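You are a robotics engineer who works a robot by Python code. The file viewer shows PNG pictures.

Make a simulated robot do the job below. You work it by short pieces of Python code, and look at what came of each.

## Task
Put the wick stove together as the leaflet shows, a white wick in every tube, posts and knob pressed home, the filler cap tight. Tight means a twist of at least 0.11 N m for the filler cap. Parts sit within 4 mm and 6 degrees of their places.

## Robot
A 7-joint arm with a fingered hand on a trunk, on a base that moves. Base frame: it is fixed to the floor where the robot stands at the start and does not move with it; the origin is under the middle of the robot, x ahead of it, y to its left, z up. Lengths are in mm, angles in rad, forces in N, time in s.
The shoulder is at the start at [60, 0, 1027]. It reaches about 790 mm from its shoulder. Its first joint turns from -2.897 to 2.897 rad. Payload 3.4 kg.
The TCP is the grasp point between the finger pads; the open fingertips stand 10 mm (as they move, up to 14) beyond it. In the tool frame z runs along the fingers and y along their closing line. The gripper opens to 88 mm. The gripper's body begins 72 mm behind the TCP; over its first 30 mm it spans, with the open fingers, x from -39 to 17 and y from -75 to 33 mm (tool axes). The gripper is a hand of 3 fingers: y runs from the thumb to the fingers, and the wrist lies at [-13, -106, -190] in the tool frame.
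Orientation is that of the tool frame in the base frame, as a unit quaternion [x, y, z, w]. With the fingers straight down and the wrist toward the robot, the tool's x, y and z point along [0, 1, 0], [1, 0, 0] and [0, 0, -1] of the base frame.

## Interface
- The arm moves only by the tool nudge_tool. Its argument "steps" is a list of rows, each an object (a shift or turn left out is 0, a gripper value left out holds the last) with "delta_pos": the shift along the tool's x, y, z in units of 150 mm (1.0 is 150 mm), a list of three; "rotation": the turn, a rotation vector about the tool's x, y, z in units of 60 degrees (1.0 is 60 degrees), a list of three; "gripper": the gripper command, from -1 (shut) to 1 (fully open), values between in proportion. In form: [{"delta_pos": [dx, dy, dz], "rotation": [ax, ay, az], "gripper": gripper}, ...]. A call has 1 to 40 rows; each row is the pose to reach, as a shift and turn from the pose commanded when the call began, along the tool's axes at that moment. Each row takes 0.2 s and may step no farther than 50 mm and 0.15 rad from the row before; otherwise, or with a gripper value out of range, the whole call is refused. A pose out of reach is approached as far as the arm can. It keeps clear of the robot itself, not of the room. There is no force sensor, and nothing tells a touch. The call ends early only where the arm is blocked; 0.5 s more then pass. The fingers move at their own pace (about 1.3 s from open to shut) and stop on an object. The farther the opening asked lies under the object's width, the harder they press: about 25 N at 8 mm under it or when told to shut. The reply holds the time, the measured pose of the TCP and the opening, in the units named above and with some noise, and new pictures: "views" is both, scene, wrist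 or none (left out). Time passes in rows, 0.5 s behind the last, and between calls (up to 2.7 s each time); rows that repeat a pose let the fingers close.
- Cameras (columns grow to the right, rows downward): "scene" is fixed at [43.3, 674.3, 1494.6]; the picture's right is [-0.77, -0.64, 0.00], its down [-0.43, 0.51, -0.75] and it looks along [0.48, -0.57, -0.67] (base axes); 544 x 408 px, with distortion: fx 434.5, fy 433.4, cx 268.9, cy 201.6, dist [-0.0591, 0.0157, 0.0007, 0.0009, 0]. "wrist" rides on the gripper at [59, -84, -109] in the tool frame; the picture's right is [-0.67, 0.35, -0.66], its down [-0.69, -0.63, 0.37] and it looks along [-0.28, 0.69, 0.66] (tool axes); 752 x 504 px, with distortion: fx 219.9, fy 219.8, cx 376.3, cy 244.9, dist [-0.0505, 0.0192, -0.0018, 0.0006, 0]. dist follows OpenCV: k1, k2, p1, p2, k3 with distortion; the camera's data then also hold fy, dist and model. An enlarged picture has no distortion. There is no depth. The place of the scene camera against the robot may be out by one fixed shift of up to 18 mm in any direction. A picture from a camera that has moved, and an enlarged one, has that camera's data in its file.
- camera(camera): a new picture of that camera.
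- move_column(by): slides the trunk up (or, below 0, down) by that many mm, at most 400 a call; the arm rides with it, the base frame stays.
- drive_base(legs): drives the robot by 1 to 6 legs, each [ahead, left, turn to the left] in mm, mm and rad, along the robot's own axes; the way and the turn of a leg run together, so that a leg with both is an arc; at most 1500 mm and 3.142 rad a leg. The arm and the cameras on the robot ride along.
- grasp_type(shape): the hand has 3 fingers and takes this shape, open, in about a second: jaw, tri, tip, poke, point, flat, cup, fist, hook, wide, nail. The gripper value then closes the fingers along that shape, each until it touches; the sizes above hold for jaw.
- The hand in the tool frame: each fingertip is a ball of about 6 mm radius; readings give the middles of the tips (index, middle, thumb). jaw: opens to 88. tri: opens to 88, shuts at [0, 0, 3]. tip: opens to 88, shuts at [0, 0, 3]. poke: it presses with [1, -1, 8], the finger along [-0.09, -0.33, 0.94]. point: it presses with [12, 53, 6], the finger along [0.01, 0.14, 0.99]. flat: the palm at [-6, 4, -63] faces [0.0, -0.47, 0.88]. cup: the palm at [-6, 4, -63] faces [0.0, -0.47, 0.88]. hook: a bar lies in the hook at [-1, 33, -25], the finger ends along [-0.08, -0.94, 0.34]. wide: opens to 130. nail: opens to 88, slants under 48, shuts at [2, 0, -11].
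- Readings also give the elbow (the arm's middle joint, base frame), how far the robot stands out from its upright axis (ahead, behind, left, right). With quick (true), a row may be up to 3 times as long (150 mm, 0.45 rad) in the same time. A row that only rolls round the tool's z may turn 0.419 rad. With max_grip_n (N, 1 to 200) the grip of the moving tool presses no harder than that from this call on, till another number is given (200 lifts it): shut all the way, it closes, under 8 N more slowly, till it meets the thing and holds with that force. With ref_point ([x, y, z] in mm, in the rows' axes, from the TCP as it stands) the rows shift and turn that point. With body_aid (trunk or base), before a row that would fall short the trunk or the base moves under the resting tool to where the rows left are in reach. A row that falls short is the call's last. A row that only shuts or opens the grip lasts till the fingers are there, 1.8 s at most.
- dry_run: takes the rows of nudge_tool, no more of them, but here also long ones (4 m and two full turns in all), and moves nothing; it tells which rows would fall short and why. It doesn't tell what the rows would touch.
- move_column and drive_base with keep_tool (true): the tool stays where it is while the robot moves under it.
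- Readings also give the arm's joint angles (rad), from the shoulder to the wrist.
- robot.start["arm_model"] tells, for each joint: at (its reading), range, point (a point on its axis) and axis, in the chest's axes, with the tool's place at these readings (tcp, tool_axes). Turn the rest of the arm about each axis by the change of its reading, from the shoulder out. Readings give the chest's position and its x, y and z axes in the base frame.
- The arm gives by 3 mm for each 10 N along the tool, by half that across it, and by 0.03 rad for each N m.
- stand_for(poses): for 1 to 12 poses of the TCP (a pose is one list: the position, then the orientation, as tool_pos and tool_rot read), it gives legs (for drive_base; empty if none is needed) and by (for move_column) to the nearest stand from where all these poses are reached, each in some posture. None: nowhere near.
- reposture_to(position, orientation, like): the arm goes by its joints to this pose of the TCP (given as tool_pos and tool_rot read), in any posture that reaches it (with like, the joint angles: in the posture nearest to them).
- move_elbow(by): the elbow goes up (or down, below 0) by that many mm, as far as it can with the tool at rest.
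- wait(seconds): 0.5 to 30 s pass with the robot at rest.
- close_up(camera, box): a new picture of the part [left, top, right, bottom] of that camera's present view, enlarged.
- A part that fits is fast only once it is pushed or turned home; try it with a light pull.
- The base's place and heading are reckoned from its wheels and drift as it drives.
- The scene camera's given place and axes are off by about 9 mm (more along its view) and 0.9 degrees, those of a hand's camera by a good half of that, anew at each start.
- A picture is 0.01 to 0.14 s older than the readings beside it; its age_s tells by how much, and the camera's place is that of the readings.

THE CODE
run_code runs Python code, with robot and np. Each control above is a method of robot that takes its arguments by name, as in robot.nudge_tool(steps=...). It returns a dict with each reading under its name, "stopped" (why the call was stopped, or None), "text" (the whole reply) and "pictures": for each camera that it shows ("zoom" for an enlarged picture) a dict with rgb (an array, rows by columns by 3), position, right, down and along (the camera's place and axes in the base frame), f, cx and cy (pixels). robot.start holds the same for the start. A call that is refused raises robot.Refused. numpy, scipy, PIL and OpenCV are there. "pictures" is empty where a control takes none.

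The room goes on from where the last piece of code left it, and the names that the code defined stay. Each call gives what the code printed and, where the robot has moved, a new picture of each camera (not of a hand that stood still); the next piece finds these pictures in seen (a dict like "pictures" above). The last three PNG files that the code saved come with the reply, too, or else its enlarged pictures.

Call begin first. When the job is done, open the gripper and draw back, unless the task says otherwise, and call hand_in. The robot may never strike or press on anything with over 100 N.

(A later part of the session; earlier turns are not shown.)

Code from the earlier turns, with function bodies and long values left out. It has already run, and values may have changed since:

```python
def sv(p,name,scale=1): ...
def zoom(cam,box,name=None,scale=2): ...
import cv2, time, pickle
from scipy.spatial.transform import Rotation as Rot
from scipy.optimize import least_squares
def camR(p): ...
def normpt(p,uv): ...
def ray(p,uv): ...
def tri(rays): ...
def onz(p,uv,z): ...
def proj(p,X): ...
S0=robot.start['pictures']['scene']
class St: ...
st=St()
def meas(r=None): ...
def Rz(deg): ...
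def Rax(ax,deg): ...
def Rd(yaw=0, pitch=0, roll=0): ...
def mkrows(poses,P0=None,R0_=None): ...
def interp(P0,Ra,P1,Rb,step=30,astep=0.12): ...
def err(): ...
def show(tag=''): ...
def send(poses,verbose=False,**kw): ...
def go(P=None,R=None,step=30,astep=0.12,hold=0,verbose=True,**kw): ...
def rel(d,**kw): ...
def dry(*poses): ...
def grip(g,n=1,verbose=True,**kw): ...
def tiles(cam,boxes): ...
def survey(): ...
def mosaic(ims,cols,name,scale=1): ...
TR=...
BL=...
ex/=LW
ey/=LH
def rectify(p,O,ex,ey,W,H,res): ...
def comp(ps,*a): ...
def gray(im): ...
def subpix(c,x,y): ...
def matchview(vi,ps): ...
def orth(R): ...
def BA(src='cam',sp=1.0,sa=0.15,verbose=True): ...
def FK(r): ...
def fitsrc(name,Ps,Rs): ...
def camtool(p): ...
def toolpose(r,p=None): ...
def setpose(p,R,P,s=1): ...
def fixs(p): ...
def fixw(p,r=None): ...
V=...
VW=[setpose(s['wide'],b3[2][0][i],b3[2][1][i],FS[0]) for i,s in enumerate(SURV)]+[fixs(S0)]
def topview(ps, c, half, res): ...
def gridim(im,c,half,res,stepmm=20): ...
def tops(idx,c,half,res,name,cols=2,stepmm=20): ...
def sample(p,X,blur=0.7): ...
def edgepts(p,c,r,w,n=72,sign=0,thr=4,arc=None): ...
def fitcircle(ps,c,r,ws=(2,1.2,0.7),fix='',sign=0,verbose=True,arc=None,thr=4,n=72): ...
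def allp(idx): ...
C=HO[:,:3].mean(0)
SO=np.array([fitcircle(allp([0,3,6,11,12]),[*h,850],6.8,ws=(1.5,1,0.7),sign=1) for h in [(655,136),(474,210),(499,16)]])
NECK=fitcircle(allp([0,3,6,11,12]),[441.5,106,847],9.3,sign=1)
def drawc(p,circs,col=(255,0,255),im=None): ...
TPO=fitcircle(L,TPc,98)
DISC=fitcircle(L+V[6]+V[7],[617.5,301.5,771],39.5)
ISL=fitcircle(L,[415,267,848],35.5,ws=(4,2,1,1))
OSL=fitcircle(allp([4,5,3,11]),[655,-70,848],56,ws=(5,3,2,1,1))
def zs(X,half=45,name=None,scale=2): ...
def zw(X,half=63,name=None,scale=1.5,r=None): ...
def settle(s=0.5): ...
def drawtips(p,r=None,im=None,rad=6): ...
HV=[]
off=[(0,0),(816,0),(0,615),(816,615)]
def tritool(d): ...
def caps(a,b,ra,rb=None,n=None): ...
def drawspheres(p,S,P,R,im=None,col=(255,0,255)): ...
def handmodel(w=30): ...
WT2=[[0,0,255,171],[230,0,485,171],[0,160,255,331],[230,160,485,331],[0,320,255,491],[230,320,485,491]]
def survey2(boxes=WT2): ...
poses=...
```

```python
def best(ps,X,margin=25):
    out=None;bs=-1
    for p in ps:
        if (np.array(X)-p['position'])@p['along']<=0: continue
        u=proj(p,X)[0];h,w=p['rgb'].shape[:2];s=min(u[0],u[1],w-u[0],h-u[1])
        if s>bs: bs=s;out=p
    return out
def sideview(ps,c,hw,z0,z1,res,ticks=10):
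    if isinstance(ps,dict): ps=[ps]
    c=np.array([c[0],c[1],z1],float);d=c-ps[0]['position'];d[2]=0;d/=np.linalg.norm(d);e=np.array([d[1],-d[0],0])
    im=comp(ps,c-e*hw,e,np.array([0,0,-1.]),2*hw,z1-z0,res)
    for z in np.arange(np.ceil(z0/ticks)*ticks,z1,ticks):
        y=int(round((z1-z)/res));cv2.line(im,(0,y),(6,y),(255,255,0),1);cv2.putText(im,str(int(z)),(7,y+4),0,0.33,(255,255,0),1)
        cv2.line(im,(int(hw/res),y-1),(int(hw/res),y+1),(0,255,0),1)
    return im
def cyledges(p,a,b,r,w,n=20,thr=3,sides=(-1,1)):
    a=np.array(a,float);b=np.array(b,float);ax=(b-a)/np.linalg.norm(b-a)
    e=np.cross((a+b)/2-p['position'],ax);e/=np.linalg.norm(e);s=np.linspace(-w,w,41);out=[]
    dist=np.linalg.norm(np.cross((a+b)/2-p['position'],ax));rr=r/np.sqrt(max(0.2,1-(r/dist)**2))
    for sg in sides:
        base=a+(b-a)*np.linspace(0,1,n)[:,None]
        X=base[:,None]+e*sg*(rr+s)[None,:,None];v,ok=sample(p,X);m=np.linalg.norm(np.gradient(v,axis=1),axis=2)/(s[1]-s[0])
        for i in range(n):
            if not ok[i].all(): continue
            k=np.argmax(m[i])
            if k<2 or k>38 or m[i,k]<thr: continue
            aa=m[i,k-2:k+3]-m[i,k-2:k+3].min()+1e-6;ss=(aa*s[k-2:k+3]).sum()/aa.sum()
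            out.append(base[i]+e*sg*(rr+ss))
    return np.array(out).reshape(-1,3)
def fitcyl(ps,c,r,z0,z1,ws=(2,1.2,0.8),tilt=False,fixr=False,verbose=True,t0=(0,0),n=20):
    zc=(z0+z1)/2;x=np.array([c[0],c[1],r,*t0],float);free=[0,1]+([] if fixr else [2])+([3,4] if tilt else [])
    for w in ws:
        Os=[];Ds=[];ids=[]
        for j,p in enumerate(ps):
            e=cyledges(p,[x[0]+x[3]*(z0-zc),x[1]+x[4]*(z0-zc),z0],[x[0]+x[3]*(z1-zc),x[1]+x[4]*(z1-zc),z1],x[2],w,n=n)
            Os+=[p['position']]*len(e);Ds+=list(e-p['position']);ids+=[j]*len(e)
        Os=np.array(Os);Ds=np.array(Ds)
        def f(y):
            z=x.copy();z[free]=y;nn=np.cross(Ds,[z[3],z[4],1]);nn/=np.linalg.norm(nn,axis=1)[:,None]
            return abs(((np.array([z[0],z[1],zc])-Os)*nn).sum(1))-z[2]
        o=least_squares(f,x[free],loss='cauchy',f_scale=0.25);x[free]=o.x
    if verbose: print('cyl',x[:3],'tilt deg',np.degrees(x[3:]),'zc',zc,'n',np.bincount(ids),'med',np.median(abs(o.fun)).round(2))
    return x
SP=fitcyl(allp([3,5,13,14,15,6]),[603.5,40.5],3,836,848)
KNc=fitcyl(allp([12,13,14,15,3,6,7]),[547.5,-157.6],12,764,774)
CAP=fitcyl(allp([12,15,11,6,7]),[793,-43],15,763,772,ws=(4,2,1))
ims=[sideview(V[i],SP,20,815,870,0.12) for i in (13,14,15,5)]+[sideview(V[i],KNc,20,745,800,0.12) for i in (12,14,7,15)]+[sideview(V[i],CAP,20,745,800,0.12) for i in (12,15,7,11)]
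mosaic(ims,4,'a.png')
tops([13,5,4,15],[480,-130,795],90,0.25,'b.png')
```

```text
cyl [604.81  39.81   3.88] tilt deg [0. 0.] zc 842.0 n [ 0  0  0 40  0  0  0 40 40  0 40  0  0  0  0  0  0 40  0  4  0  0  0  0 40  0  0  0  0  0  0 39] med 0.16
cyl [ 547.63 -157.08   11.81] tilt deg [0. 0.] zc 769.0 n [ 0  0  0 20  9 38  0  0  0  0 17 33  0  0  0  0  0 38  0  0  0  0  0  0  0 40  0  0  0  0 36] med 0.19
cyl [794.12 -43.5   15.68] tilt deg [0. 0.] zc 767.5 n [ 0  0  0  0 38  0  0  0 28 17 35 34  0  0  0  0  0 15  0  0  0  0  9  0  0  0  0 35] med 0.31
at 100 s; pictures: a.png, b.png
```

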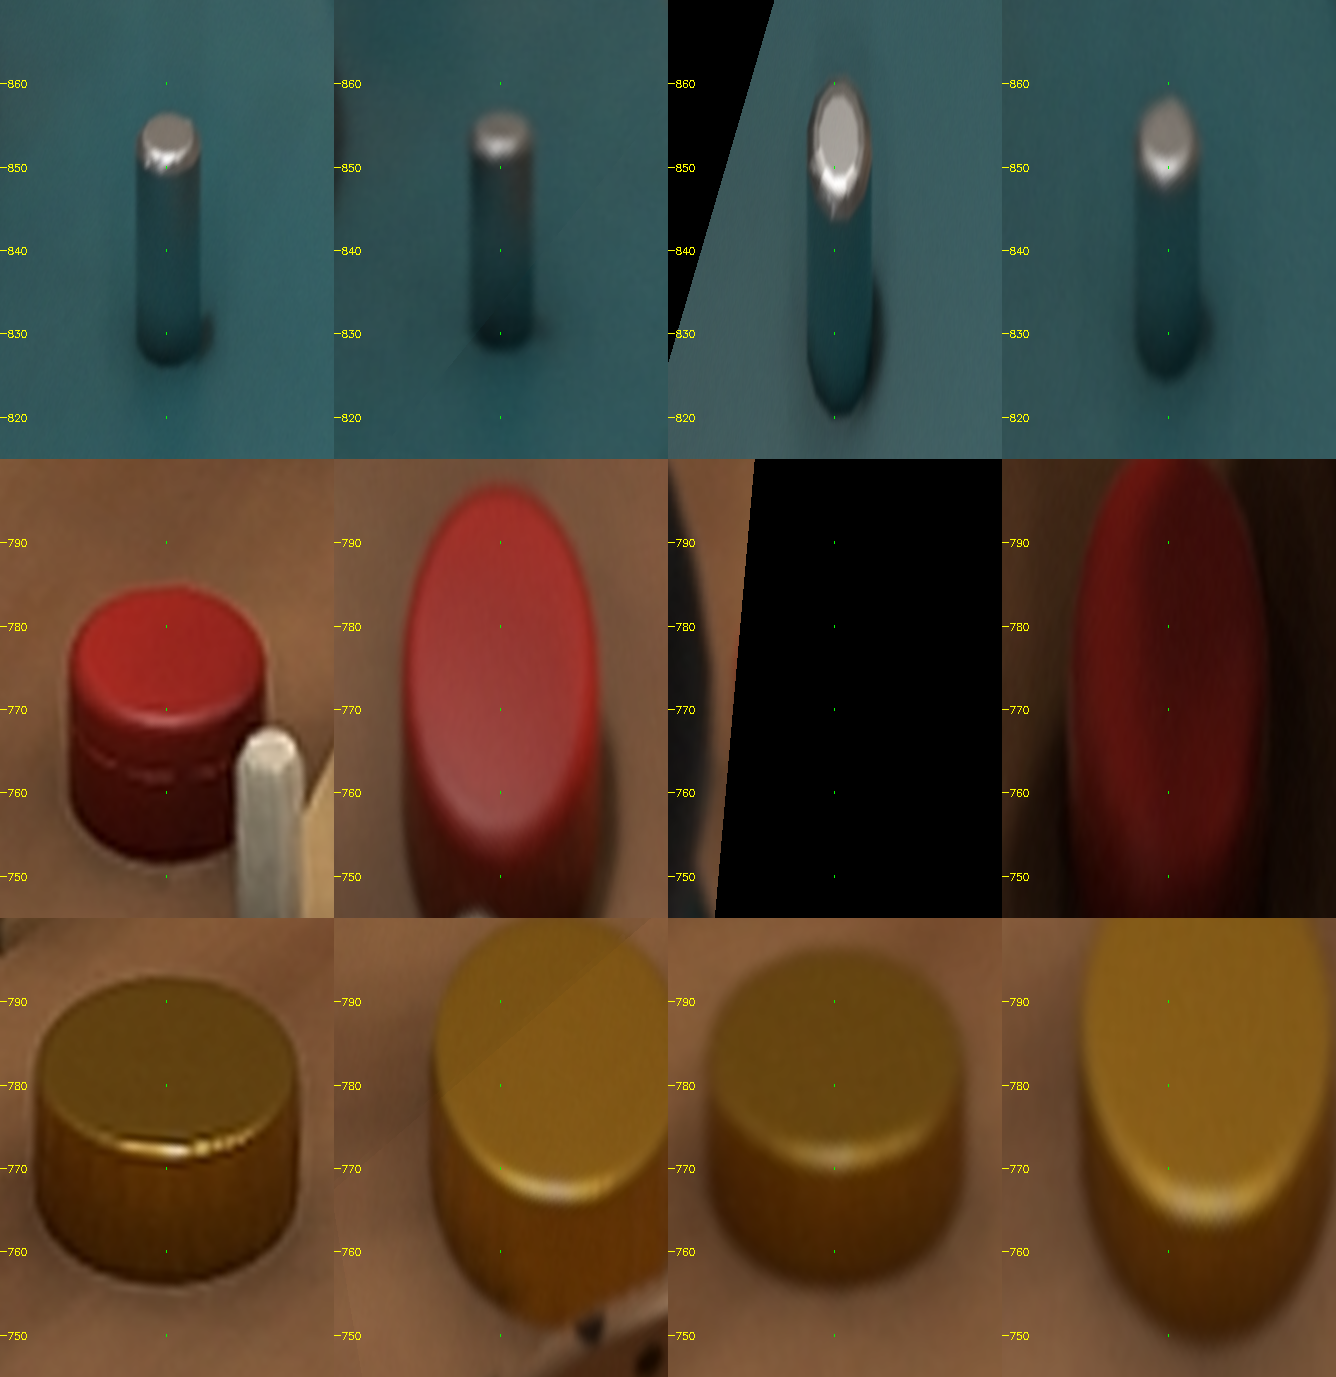

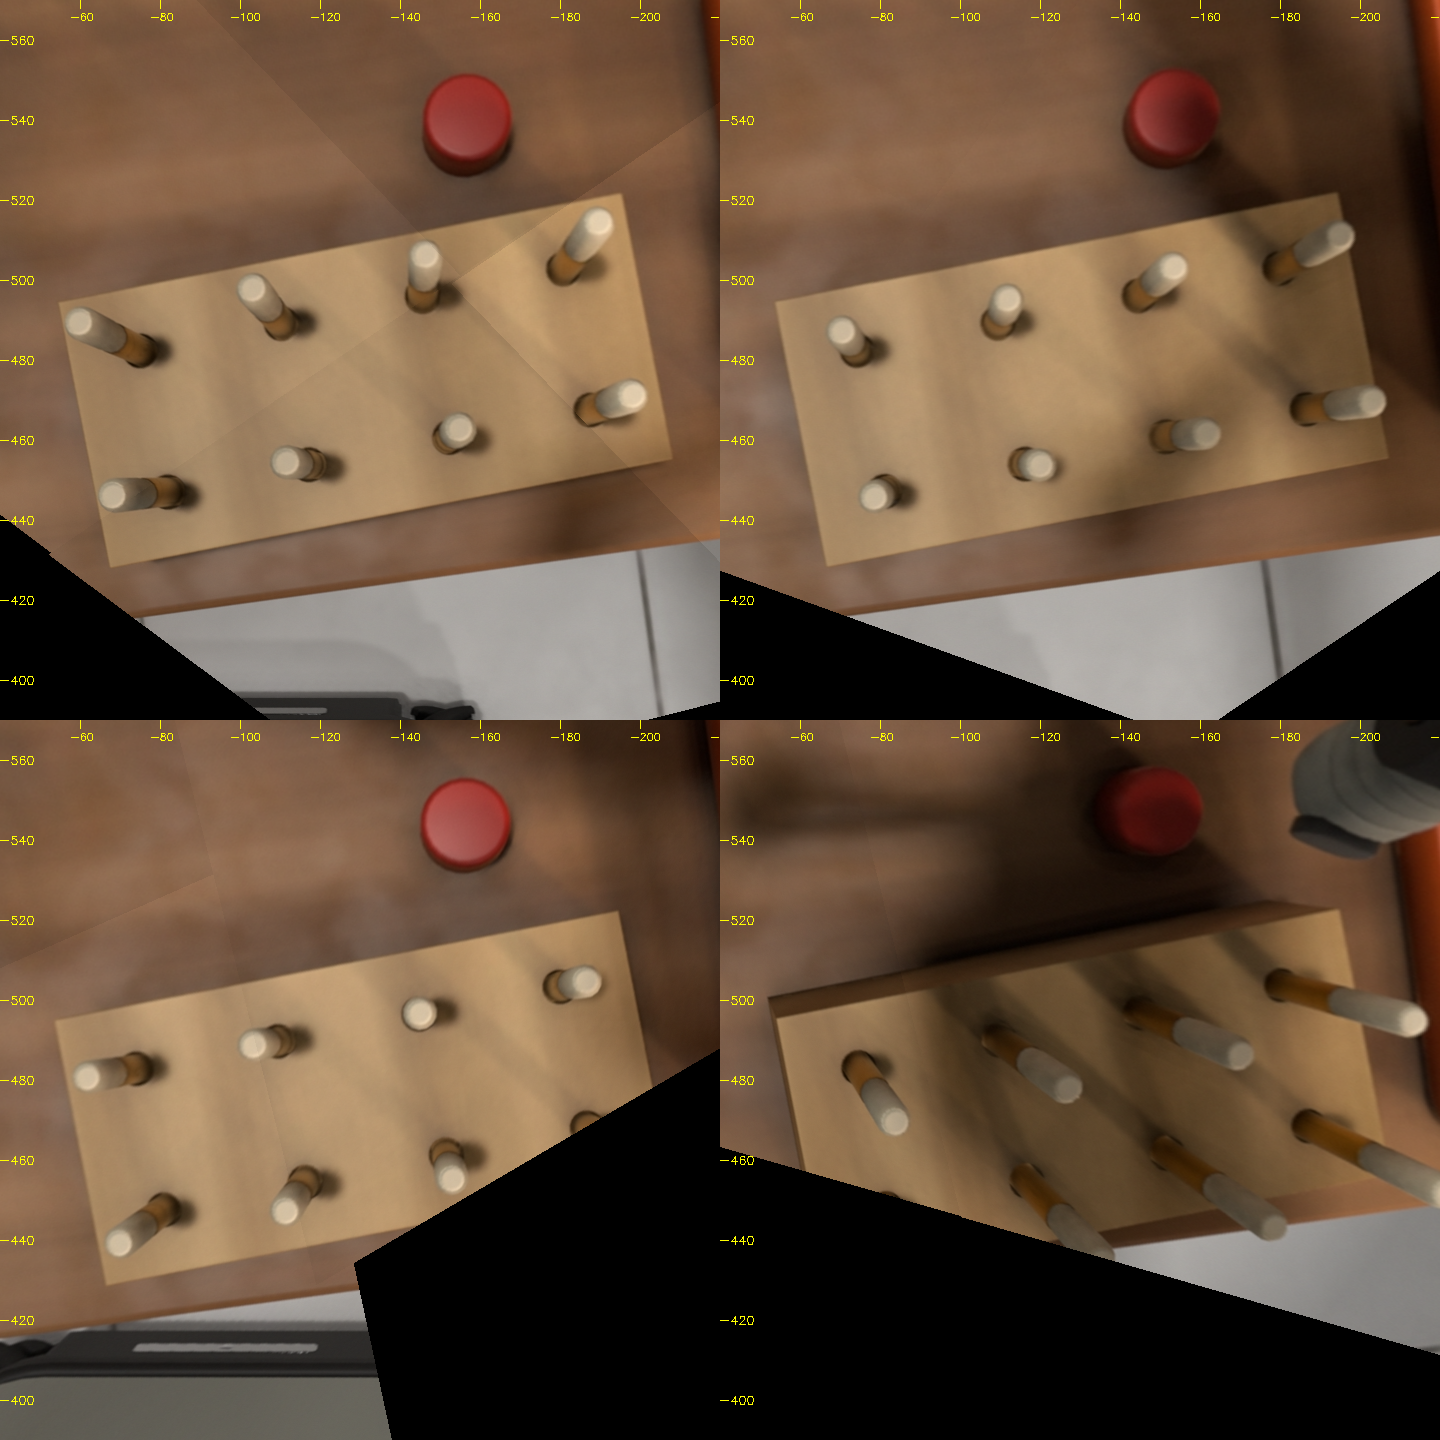

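```python
def tvray(ps,c,half,res,uv):
    X=np.array([c[0]+half-uv[1]*res,c[1]+half-uv[0]*res,c[2]]);o=ps[0]['position'];d=X-o;return o,d/np.linalg.norm(d)
c_=[480,-130,795]
tp={13:[(78,321),(251,288),(425,255),(598,222),(112,495),(285,461),(458,428),(631,395)],5:[(842,329),(1007,297),(1173,267),(1341,235),(875,497),(1041,466),(1207,434),(1373,401)],4:[(86,1077),(253,1046),(419,1014),(586,981),(119,1244),(285,1212),(452,1180),None],15:[(894,1121),(1068,1089),(1240,1055),(1413,1021),None,None,(1274,1227),None]}
of={13:(0,0),5:(720,0),4:(0,720),15:(720,720)}
WK=[]
for k in range(8):
    X,e=tri([tvray(V[i],c_,90,0.25,np.array(tp[i][k])-of[i]) for i in tp if tp[i][k]]);WK.append(X);print(X,e)
WK=np.array(WK)
CAP=fitcircle(allp([15,11,7,5]),[800,-50,775],15.3,ws=(3,2,1,1))
CAP2=fitcyl(allp([12,15,11,6,7]),CAP,15.8,762,772,ws=(2,1))
CAS=fitcircle(allp([0,5,6,7,11,12,15]),[808,70,878],67,ws=(6,4,2,1,1))
pt=[tri([ray(V[12][4],a),ray(VW[15],b),ray(VW[13],c)]) for a,b,c in [((98,84),(331,53),(393,88)),((134,59),(359,76),(410,110)),((169,34),(382,96),(426,130))]];print(pt)
mosaic([sideview(V[i],p[0],25,750,950,0.25) for i in (12,15) for p in pt]+[sideview(V[12],WK[0],25,750,950,0.25)],7,'a.png')
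mosaic([drawc(best(V[i],CAS[:3]),[CAS,CAP]) for i in (12,15,11,7)],2,'b.png')
```

```text
[482.91 -74.27 843.89] [0.38, 0.05, 0.52, 0.34]
[ 489.58 -109.64  844.34] [0.42, 0.34, 0.33, 0.39]
[ 496.31 -145.03  843.72] [0.46, 0.37, 0.45, 0.46]
[ 503.22 -180.63  843.5 ] [0.35, 0.22, 0.48, 0.45]
[447.17 -81.05 843.22] [0.29, 0.16, 0.45]
[ 453.98 -116.48  843.43] [0.34, 0.24, 0.47]
[ 460.92 -152.06  843.61] [0.2, 0.35, 0.44, 0.56]
[ 467.73 -188.1   841.23] [0.01, 0.01]
circle [802.03 -50.72 775.45  15.65] n 351 med 0.31
cyl [802.03 -50.9   16.07] tilt deg [0. 0.] zc 767.0 n [ 0  0  0  0 40  0  0  0 32 18 12 19  0  0  0  0  0 31  0  0  0  0 39  0  0  0  0 38] med 0.18
circle [815.74  75.62 877.18  66.96] n 422 med 0.25
[(array([876.85, -82.54, 936.54]), [1.65, 0.33, 1.32]), (array([ 885.51, -126.8 ,  935.18]), [2.46, 0.55, 1.91]), (array([ 893.99, -171.89,  933.98]), [3.74, 1.98, 1.97])]
Traceback (most recent call last):
  File "code26", line 16, in <module>
    mosaic([drawc(best(V[i],CAS[:3]),[CAS,CAP]) for i in (12,15,11,7)],2,'b.png')
            ~~~~~^^^^^^^^^^^^^^^^^^^^^^^^^^^^^^
  File "code16", line 47, in drawc
    im=p['rgb'].copy() if im is None else im
       ~^^^^^^^
TypeError: 'NoneType' object is not subscriptable
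at 100 s; pictures: a.png
```

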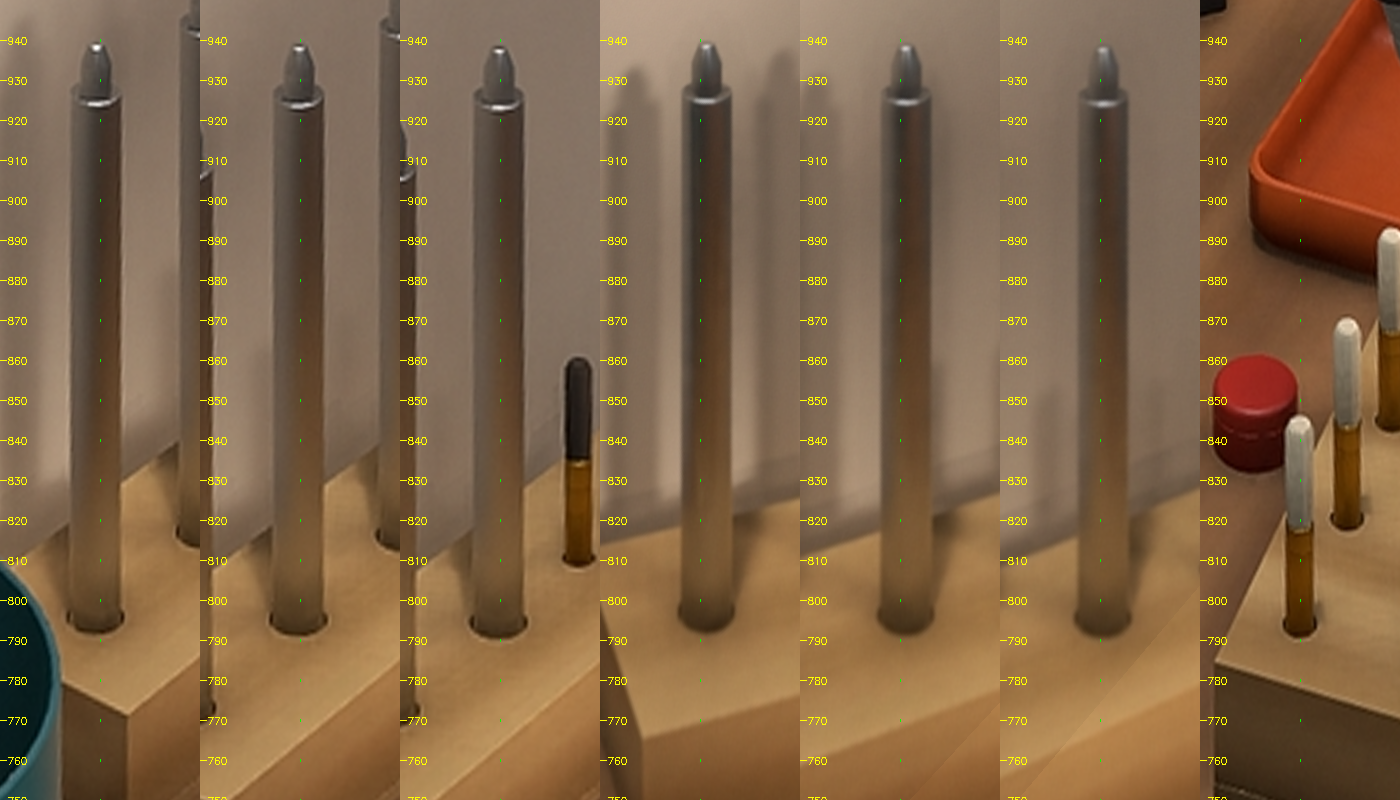

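```python
WK[7]=[467.6,-187.6,843.6]
ZT=760.
def dcyl(X,c,r,z0,z1,rin=None):
    rho=np.hypot(X[:,0]-c[0],X[:,1]-c[1]);dr=rho-r if rin is None else np.maximum(rho-r,rin-rho)
    dz=np.maximum(X[:,2]-z1,z0-X[:,2])
    return np.hypot(np.maximum(dr,0),np.maximum(dz,0))+np.minimum(np.maximum(dr,dz),0)
def dbox(X,c,R,h):
    q=abs((X-np.array(c))@R)-np.array(h);return np.linalg.norm(np.maximum(q,0),axis=1)+np.minimum(q.max(1),0)
POSTS=[np.array([877.5,-83.8]),np.array([886,-128]),np.array([894.5,-172.5])]
OB_={}
def setcyl(n,c,r,z0,z1,rin=None): OB_[n]=(lambda X,c=np.array(c[:2]),r=r,z0=z0,z1=z1,rin=rin: dcyl(X,c,r,z0,z1,rin))
def setbox(n,c,R,h): OB_[n]=(lambda X,c=c,R=R,h=h: dbox(X,c,R,h))
setbox('table',[655,125,740],Rz(7.7),[262,460,20])
nw=Rz(7.7)[:,0]
OB_['wall']=lambda X: (np.array([914,0,0])-X)@nw
setcyl('tank',C,130,760,830);setcyl('burner',C,74,864,870);setcyl('burner2',C,66,864,878);setcyl('burner3',C,55,830,885.3);setcyl('boss',C,34.5,880,895.3)
for i in range(3): setcyl('sock%d'%i,SO[i],9.6,830,854)
setcyl('neck',NECK,12,830,845);setcyl('spindle',SP,4,830,854)
setcyl('knob',KNc,12,760,776.5);setcyl('cap',CAP2,16,760,776)
setcyl('osl',OSL,57.2,760,850.5,55.2);setcyl('isl',ISL,36.5,760,835,34.5);setcyl('cas',CAS,68,760,878,66)
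setcyl('disc',DISC,39.5,760,770);setcyl('disck',DISC,7.5,760,790)
setcyl('top',TPO,100,760,763);setcyl('collar',TPO,56,760,780,52)
setbox('wblock',[475.2,-130.9,777.5],Rz(10.9),[34,72,17.5])
for i in range(8): setcyl('w%d'%i,WK[i],3.6,790,845)
for i in range(3): setcyl('p%d'%i,POSTS[i],6.5,790,939)
setbox('pblock',[891,-155,777.5],Rz(11),[24,105,17.5])
setcyl('trivet',[712,-250],78,760,800);setbox('tray',[540,-288,770],Rz(7.7),[75,58,12])
Lc=(BL[0]+TR[0])/2;setbox('leaflet',Lc,np.array([ex,ey,np.cross(ex,ey)]).T,[214,152,4])
def clear(P,R,w=30,skip=(),extra=None,top=3):
    S=handmodel(w)
    if extra is not None: S=np.concatenate([S,extra])
    X=np.array(P)+S[:,:3]@R.T
    d=sorted([(round(float((f(X)-S[:,3]).min()),1),n) for n,f in OB_.items() if n not in skip])
    return d[:top]
KP=np.array([KNc[0],KNc[1],773.])
for yaw in range(-90,91,15):
    print(yaw,clear(KP,Rd(yaw),36,skip=('knob','table')),clear([SP[0],SP[1],857],Rd(yaw),36,skip=('spindle',)))
```

```text
-90 [(9.0, 'wblock'), (17.3, 'w3'), (22.5, 'w2')] [(-2.6, 'burner'), (4.2, 'burner2'), (14.0, 'burner3')]
-75 [(20.0, 'w2'), (20.1, 'wblock'), (20.5, 'w3')] [(-7.9, 'burner'), (-1.3, 'burner2'), (8.4, 'burner3')]
-60 [(12.1, 'wblock'), (16.5, 'w2'), (19.5, 'w1')] [(-10.0, 'burner'), (-4.3, 'burner2'), (5.3, 'burner3')]
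-45 [(4.9, 'wblock'), (14.1, 'w2'), (18.3, 'w1')] [(-10.0, 'burner'), (-4.4, 'burner2'), (5.2, 'burner3')]
-30 [(-1.0, 'wblock'), (7.7, 'w2'), (17.2, 'w3')] [(-8.1, 'burner'), (-1.5, 'burner2'), (8.2, 'burner3')]
-15 [(-5.4, 'wblock'), (4.4, 'w2'), (14.3, 'w3')] [(-3.0, 'burner'), (3.8, 'burner2'), (13.7, 'burner3')]
0 [(-8.0, 'wblock'), (6.5, 'w2'), (10.7, 'w3')] [(3.8, 'burner'), (10.8, 'burner2'), (17.5, 'tank')]
15 [(-8.5, 'wblock'), (4.1, 'w3'), (12.8, 'w2')] [(11.4, 'burner'), (17.5, 'tank'), (18.7, 'burner2')]
30 [(-6.8, 'wblock'), (1.9, 'w3'), (19.8, 'w2')] [(17.5, 'tank'), (19.3, 'burner'), (26.8, 'burner2')]
45 [(-3.2, 'wblock'), (5.6, 'w3'), (24.9, 'w2')] [(13.7, 'burner'), (17.5, 'tank'), (20.4, 'burner2')]
60 [(2.1, 'wblock'), (12.8, 'w3'), (30.1, 'w2')] [(5.3, 'burner'), (11.5, 'burner2'), (17.5, 'tank')]
75 [(8.7, 'wblock'), (18.9, 'w3'), (32.7, 'w2')] [(-2.1, 'burner'), (3.6, 'burner2'), (14.0, 'burner3')]
90 [(16.5, 'wblock'), (24.0, 'w3'), (30.7, 'w2')] [(-7.9, 'burner'), (-2.4, 'burner2'), (7.5, 'burner3')]
at 100 s; pictures: none, as the robot has not moved
```

```python
def gw(w): return float(np.clip(w/44-1,-1,1))
def true(): return toolpose(st.r)
def goto(P,R=None,n=2,tol=0.35,verbose=True,**kw):
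    # bring the measured pose onto the target, keeping the present command-measure offset as first guess
    P=np.array(P,float);R=st.R if R is None else R
    go(P-st.off,R,verbose=False,**kw)
    for i in range(n):
        e=P-true()[0]
        if np.linalg.norm(e)<tol: break
        go(st.P+e,R,verbose=False,hold=1)
    st.off=true()[0]-st.P
    if verbose: print('at',true()[0],'miss',true()[0]-P,'off',st.off,'aerr',np.degrees(Rot.from_matrix(true()[1]@R.T).as_rotvec()),'w',st.r['width'])
st.off=np.array([1.,-1,0])
print(dry((KP+[0,0,150],Rd(-75)),(KP,Rd(-75))))
grip(gw(38))
go(KP+[0,0,150],Rd(-75));print(st.r['text'])
```

```text
every row is in reach
fingertips at the last pose, as now bent (base frame): [[568.0, -204.0, 771.0], [555.0, -208.0, 769.0], [537.0, -109.0, 772.0]]
 t 102.5 P [ 590.4 -131.5  947.9] err [ 0.4 -1.5 -2.1] aerr [-0.    0.   -0.16] w 36.7 stop None
 t 104.5 P [ 549.4 -157.2  923.1] err [ 1.77 -0.12  0.1 ] aerr [-0.1  -0.13 -0.07] w 36.7 stop None
t: 104.5
tool_pos: [549.4, -157.2, 923.1]
tool_rot: [0.992, 0.13, 0.001, 0.001]
width: 36.7
shape: tri
fingertips: [[7.7, 24.9, 3.5], [-6.9, 23.9, 3.1], [0.0, -25.4, 2.7]]
joint angles: [0.948, 1.021, 1.309, 1.524, -1.632, 1.52, 1.834]
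elbow: [218.5, -164.5, 1155.8]
joints allow a turn about the tool's z of: [1.047, -2.793]
trunk travel left (down, up): [-500.0, 90.0]
robot x, y, heading: [0.5, -2.2, -0.001]
stands out: [598.0, 245.0, 244.0, 240.0]
chest position: [-0.5, -0.1, 1026.6]
chest axes: [[1.0, 0.0, 0.0], [0.0, 1.0, -0.0002], [0.0, 0.0002, 1.0]]
at 105 s; pictures: scene, wrist
```

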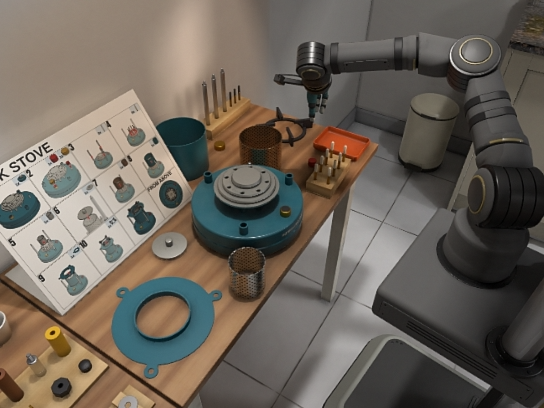

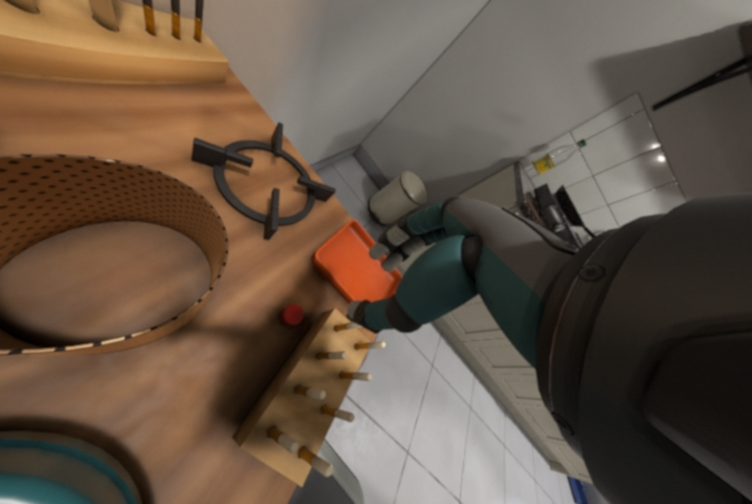

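```python
survey2()
goto(KP+[0,0,60],step=20)
goto(KP+[0,0,18],step=10)
def look(X,circs=(),hs=45,hw=63,name='a.png',tips=True):
    a=zs(X,hs);b=zw(X,hw)
    ims=[]
    for p in (a,b):
        im=drawc(p,circs,(0,255,0))
        if tips: im=drawtips(p,im=im)
        ims.append(im)
    ims[0]=cv2.resize(ims[0],None,fx=503/410,fy=503/410,interpolation=cv2.INTER_CUBIC)
    sv(np.concatenate([ims[0][:503],ims[1][:503]],1),name,1.2)
    return a,b
a,b=look(KP+[0,0,5],[[KNc[0],KNc[1],776,11.5]])
```

```text
view 16
at [ 546.34 -158.59  833.43] miss [-1.29 -1.51  0.43] off [ 0.8  -2.2  -0.99] aerr [0.01 0.04 0.13] w 36.7
at [ 547.09 -156.05  790.24] miss [-0.55  1.03 -0.76] off [ 1.66 -0.95 -0.92] aerr [0.05 0.   0.09] w 36.7
at 111 s; pictures: scene, wrist, a.png
```

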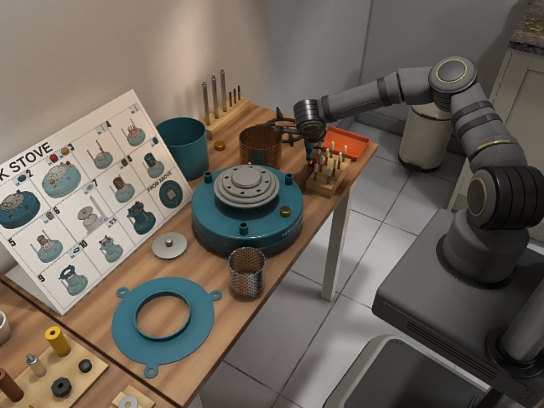

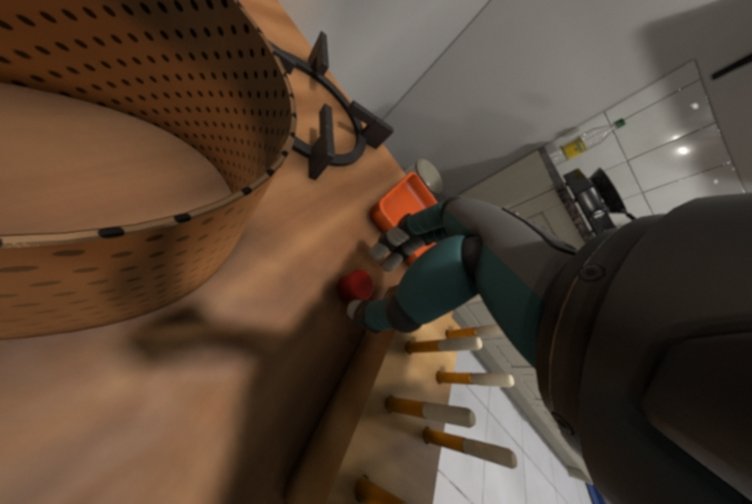

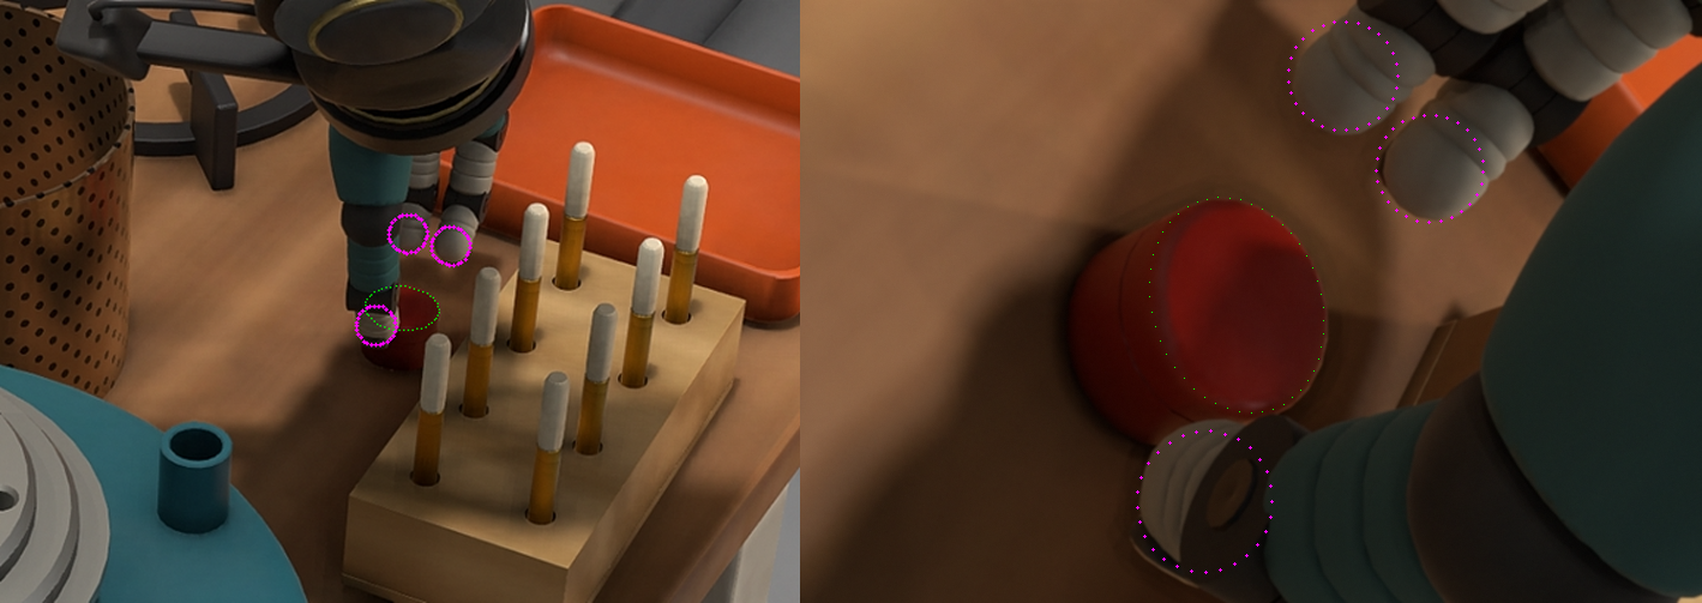

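```python
rel([0,0,10],verbose=False);Pb=st.P.copy()
def rep(tag):
    print(tag,'cmd',st.P-Pb,'tool',meas()[0]-Pb,'fk',FK(st.r)[0]-Pb,st.r['joint angles'])
rep('s');settle();rep('w');settle(1);rep('w')
for d in [[0.5,0,0]]*4+[[-0.5,0,0]]*4+[[0,0.5,0]]*4+[[0,-0.5,0]]*4:
    rel(d,verbose=False);rep('m')
settle(1);rep('w');settle(2);rep('w')
```

```text
s cmd [0. 0. 0.] tool [ 0.58 -1.9  -1.57] fk [ 2.16 -1.63 -1.52] [0.883, 1.189, 1.105, 1.581, -1.792, 1.368, 2.028]
w cmd [0. 0. 0.] tool [ 0.58 -1.7  -1.47] fk [ 2.11 -1.47 -1.69] [0.883, 1.189, 1.105, 1.581, -1.791, 1.368, 2.028]
w cmd [0. 0. 0.] tool [ 0.68 -1.7  -1.47] fk [ 2.11 -1.47 -1.69] [0.883, 1.189, 1.105, 1.581, -1.791, 1.368, 2.028]
m cmd [0.5 0.  0. ] tool [ 1.38 -1.   -1.37] fk [ 2.76 -1.31 -1.64] [0.881, 1.19, 1.105, 1.578, -1.791, 1.368, 2.026]
m cmd [1. 0. 0.] tool [ 2.18 -0.9  -0.97] fk [ 3.91 -0.95 -0.98] [0.878, 1.19, 1.105, 1.574, -1.791, 1.368, 2.025]
m cmd [1.5 0.  0. ] tool [ 2.28 -0.9  -0.87] fk [ 3.33 -0.93 -1.11] [0.878, 1.19, 1.105, 1.574, -1.789, 1.37, 2.025]
m cmd [2. 0. 0.] tool [ 2.18 -0.9  -0.87] fk [ 3.66 -0.66 -1.19] [0.878, 1.19, 1.105, 1.574, -1.789, 1.368, 2.025]
m cmd [1.5 0.  0. ] tool [ 2.18 -0.9  -0.87] fk [ 3.66 -0.66 -1.19] [0.878, 1.19, 1.105, 1.574, -1.789, 1.368, 2.025]
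m cmd [1. 0. 0.] tool [ 2.18 -0.9  -0.87] fk [ 3.66 -0.66 -1.19] [0.878, 1.19, 1.105, 1.574, -1.789, 1.368, 2.025]
m cmd [0.5 0.  0. ] tool [ 1.08 -0.4  -0.87] fk [ 2.46 -0.6  -1.01] [0.881, 1.187, 1.105, 1.581, -1.789, 1.368, 2.028]
m cmd [0. 0. 0.] tool [ 1.18 -0.3  -0.77] fk [ 2.57 -0.23 -0.43] [0.881, 1.187, 1.107, 1.581, -1.789, 1.37, 2.028]
m cmd [0.  0.5 0. ] tool [ 1.18 -0.3  -0.77] fk [ 2.57 -0.23 -0.43] [0.881, 1.187, 1.107, 1.581, -1.789, 1.37, 2.028]
m cmd [0. 1. 0.] tool [ 0.48  0.8  -0.77] fk [ 1.82 -0.06 -0.7 ] [0.881, 1.185, 1.105, 1.585, -1.789, 1.37, 2.032]
m cmd [0.  1.5 0. ] tool [ 0.38  0.8  -0.67] fk [ 1.46  0.55 -1.04] [0.881, 1.185, 1.105, 1.587, -1.789, 1.37, 2.032]
m cmd [0. 2. 0.] tool [ 1.48  1.6  -1.17] fk [ 1.4   2.05 -1.78] [0.878, 1.187, 1.105, 1.587, -1.789, 1.372, 2.035]
m cmd [0.  1.5 0. ] tool [ 1.98  1.1  -0.67] fk [ 2.07  0.73 -0.5 ] [0.878, 1.185, 1.105, 1.583, -1.787, 1.372, 2.032]
m cmd [0. 1. 0.] tool [2.18 1.2  0.53] fk [ 2.07  0.8  -0.49] [0.878, 1.185, 1.105, 1.583, -1.787, 1.372, 2.032]
m cmd [0.  0.5 0. ] tool [ 2.38 -0.1  -0.07] fk [ 2.71 -0.28 -0.34] [0.88, 1.185, 1.105, 1.581, -1.787, 1.368, 2.03]
m cmd [0. 0. 0.] tool [ 2.28 -0.1  -0.07] fk [ 2.35  0.39 -0.65] [0.88, 1.185, 1.105, 1.583, -1.787, 1.368, 2.03]
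w cmd [0. 0. 0.] tool [ 2.28 -0.1  -0.07] fk [ 2.71 -0.18 -0.34] [0.88, 1.185, 1.105, 1.581, -1.787, 1.368, 2.03]
w cmd [0. 0. 0.] tool [ 2.28 -0.1  -0.07] fk [ 2.71 -0.2  -0.32] [0.88, 1.185, 1.105, 1.581, -1.787, 1.368, 2.03]
at 122 s; pictures: scene, wrist
```

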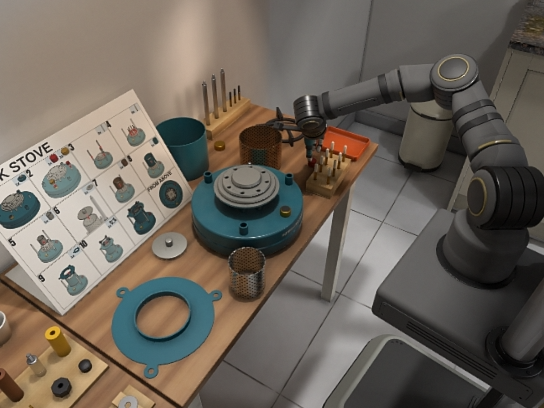

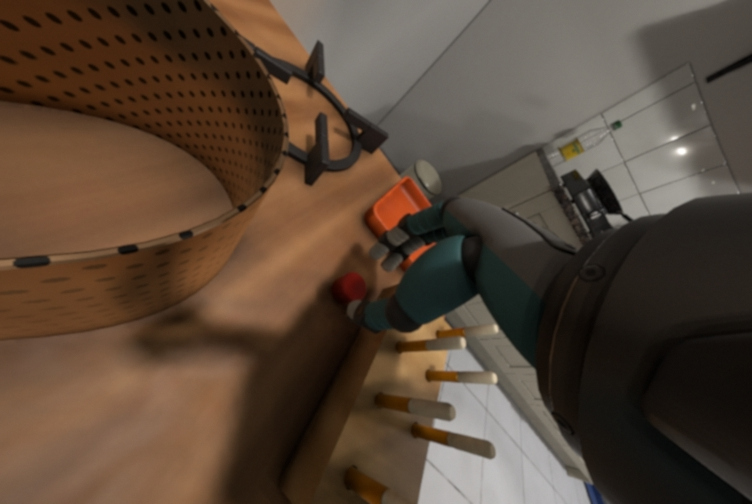

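```python
def goto(P,R=None,n=2,tol=0.8,verbose=True,gain=0.6,**kw):
    P=np.array(P,float);R=st.R if R is None else R
    go(P-st.off,R,verbose=False,**kw)
    for i in range(n):
        e=P-true()[0]
        if np.linalg.norm(e)<tol: break
        go(st.P+e*gain,R,verbose=False,hold=1)
    st.off=0.5*st.off+0.5*(true()[0]-st.P)
    if verbose: print('at',true()[0],'miss',true()[0]-P,'off',st.off,'aerr',np.degrees(Rot.from_matrix(true()[1]@R.T).as_rotvec()),'w',st.r['width'])
st.off=np.array([1.4,-0.8,-0.8])
goto(KP+[0,0,0.5],step=6)
grip(-1,max_grip_n=12);settle();print(st.r['fingertips'],st.r['width'],true()[0])
a,b=look(KP+[0,0,0],[[KNc[0],KNc[1],776,11.5]])
```

```text
at [ 547.49 -157.34  773.27] miss [-0.15 -0.26 -0.23] off [ 1.13 -0.78 -0.78] aerr [-0.03 -0.02  0.12] w 36.7
 t 125.1 P [ 547.  -157.1  773.6] err [ 0.36 -0.52 -0.43] aerr [-0.11 -0.01  0.17] w 18.3 stop None
[[7.2, 12.7, 3.2], [-7.5, 12.6, 3.1], [-0.9, -16.4, 2.2]] 17.1 [ 547.46 -157.3   773.37]
at 126 s; pictures: scene, wrist, a.png
```

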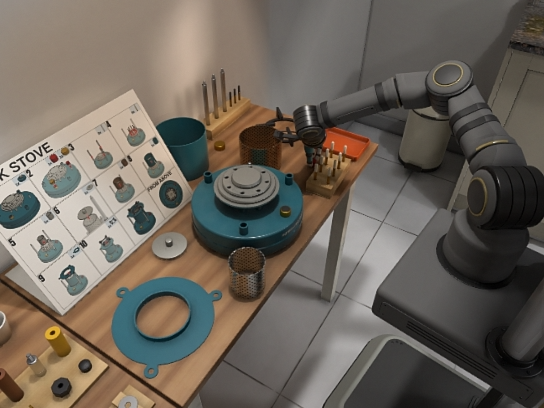

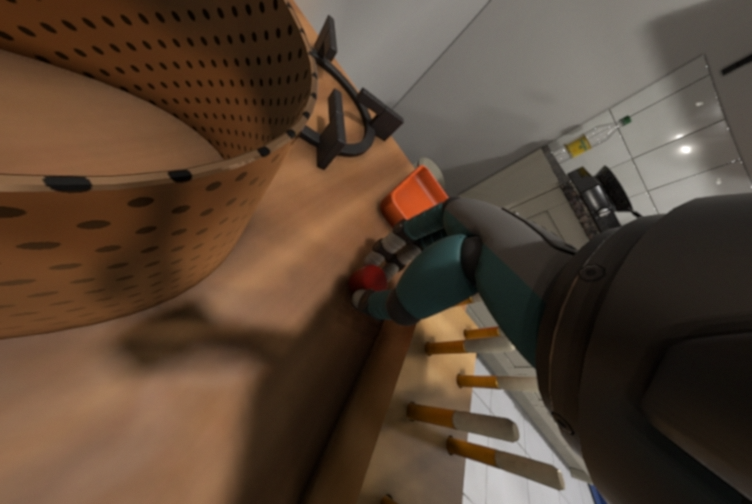

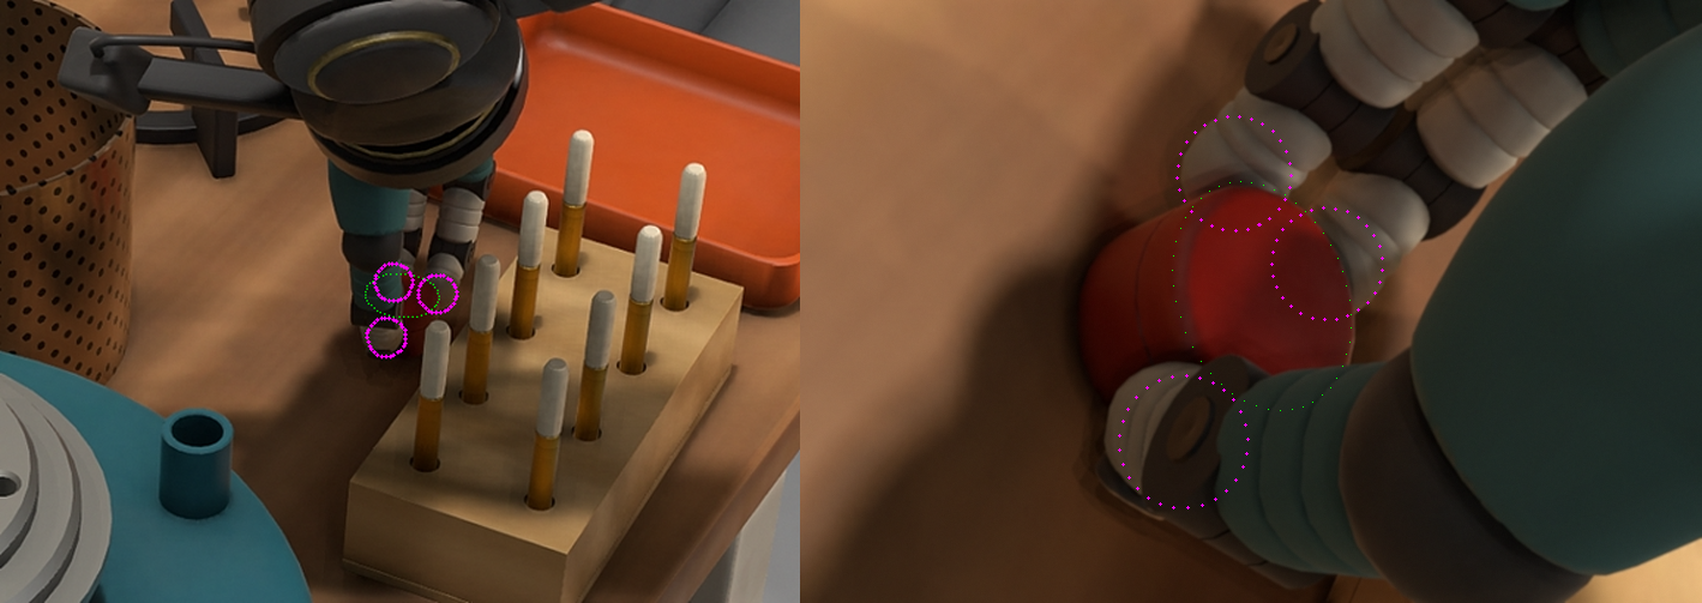

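```python
rel([0,0,20],step=6,verbose=False);rel([0,0,130],step=25)
SPT=np.array([SP[0],SP[1],854.])
print(dry((SPT+[0,0,100],Rd(30)),(SPT+[0,0,3],Rd(30))))
go([570,-60,960],Rd(-20));go(SPT+[0,0,100],Rd(30))
goto(SPT+[0,0,30],step=15)
P,R=true()
a,b=look(SPT+[0,0,15],[[SP[0],SP[1],854,4],[P[0],P[1],P[2]+2.7,11.5],[P[0],P[1],P[2]-13,12]],tips=False)
```

```text
t 128.7 P [ 547.2 -155.7  921.3] err [ 0.56  0.88 -2.73] aerr [-0.11 -0.01  0.17] w 15.0 stop None
every row is in reach
fingertips at the last pose, as now bent (base frame): [[613.0, 52.0, 853.0], [621.0, 38.0, 854.0], [592.0, 31.0, 854.0]]
 t 130.8 P [571.2 -60.2 958.6] err [ 1.2 -0.2 -1.4] aerr [-0.03 -0.16  0.05] w 15.7 stop None
 t 133.0 P [605.7  40.6 952. ] err [ 0.89  0.79 -2.  ] aerr [ 0.14 -0.21 -0.  ] w 15.7 stop None
at [605.04  39.29 884.02] miss [ 0.23 -0.52  0.02] off [ 1.51 -1.02 -0.74] aerr [-0.13  0.08 -0.12] w 15.5
at 135 s; pictures: scene, wrist, a.png
```

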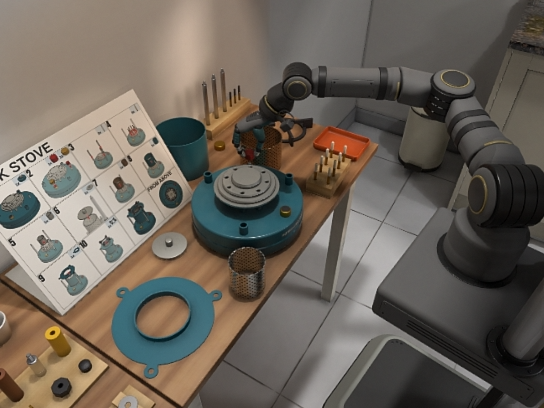

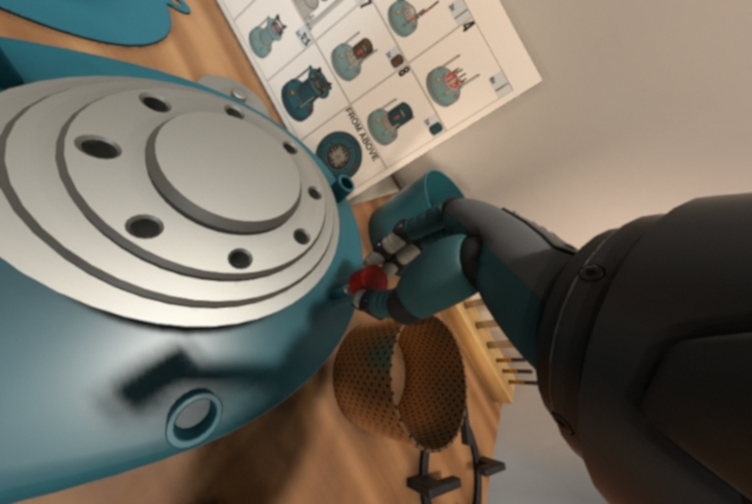

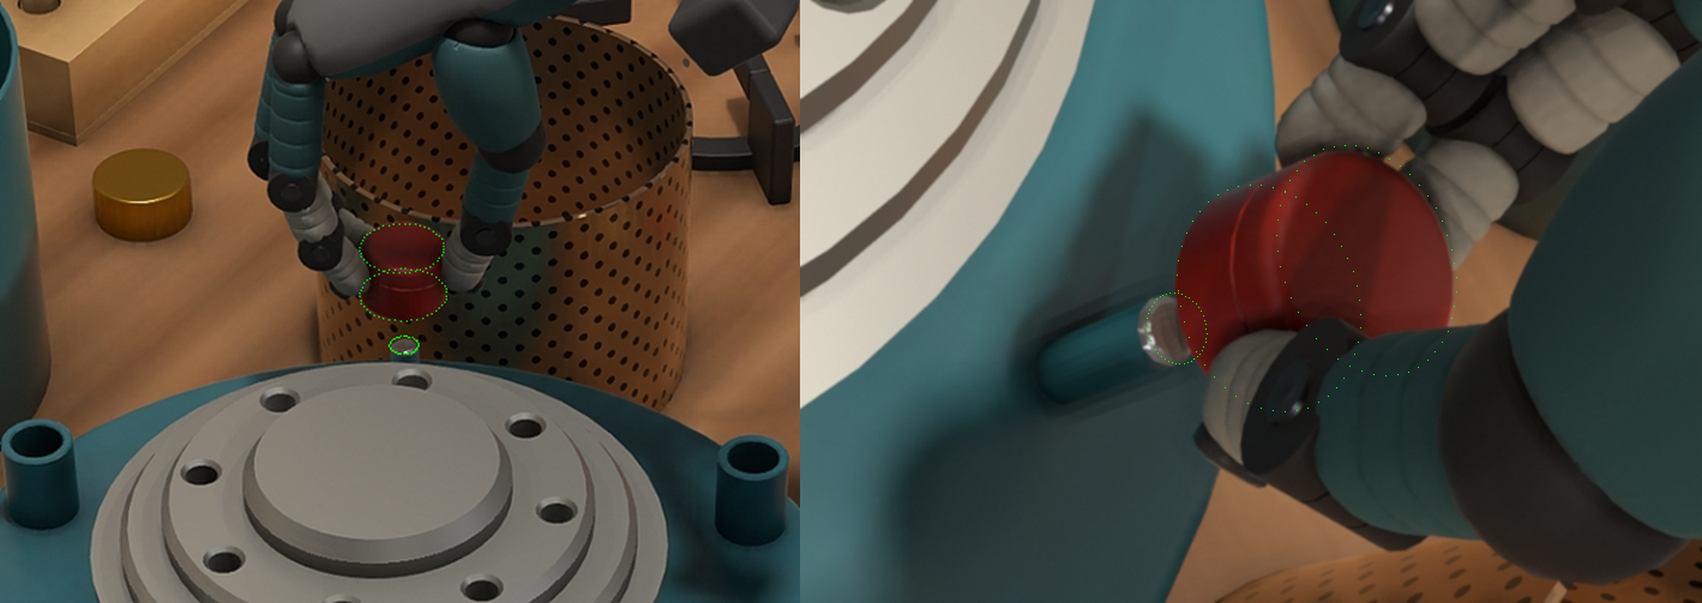

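```python
goto(SPT+[0,0,15.5],step=6)
P,R=true()
a,b=look(SPT+[0,0,5],[[SP[0],SP[1],854,4],[P[0],P[1],P[2]+2.7,11.5],[P[0],P[1],P[2]-13,12]],tips=False)
fitcyl([a,b],P,11.9,P[2]-12,P[2]-8,ws=(1.2,0.8),fixr=True)
fitcyl([b],SP,3.9,832,842,ws=(1.2,0.8),fixr=True)
mosaic([sideview(p,SP,25,825,885,0.1) for p in (a,b)],2,'b.png')
```

```text
at [604.71  40.47 869.18] miss [-0.1   0.66 -0.32] off [ 1.46 -0.69 -0.9 ] aerr [-0.1   0.18 -0.07] w 15.5
cyl [605.67  39.83  11.9 ] tilt deg [0. 0.] zc 859.1780904655093 n [35 33] med 0.21
cyl [605.08  39.74   3.9 ] tilt deg [0. 0.] zc 837.0 n [38] med 0.02
at 136 s; pictures: scene, wrist, a.png, b.png
```

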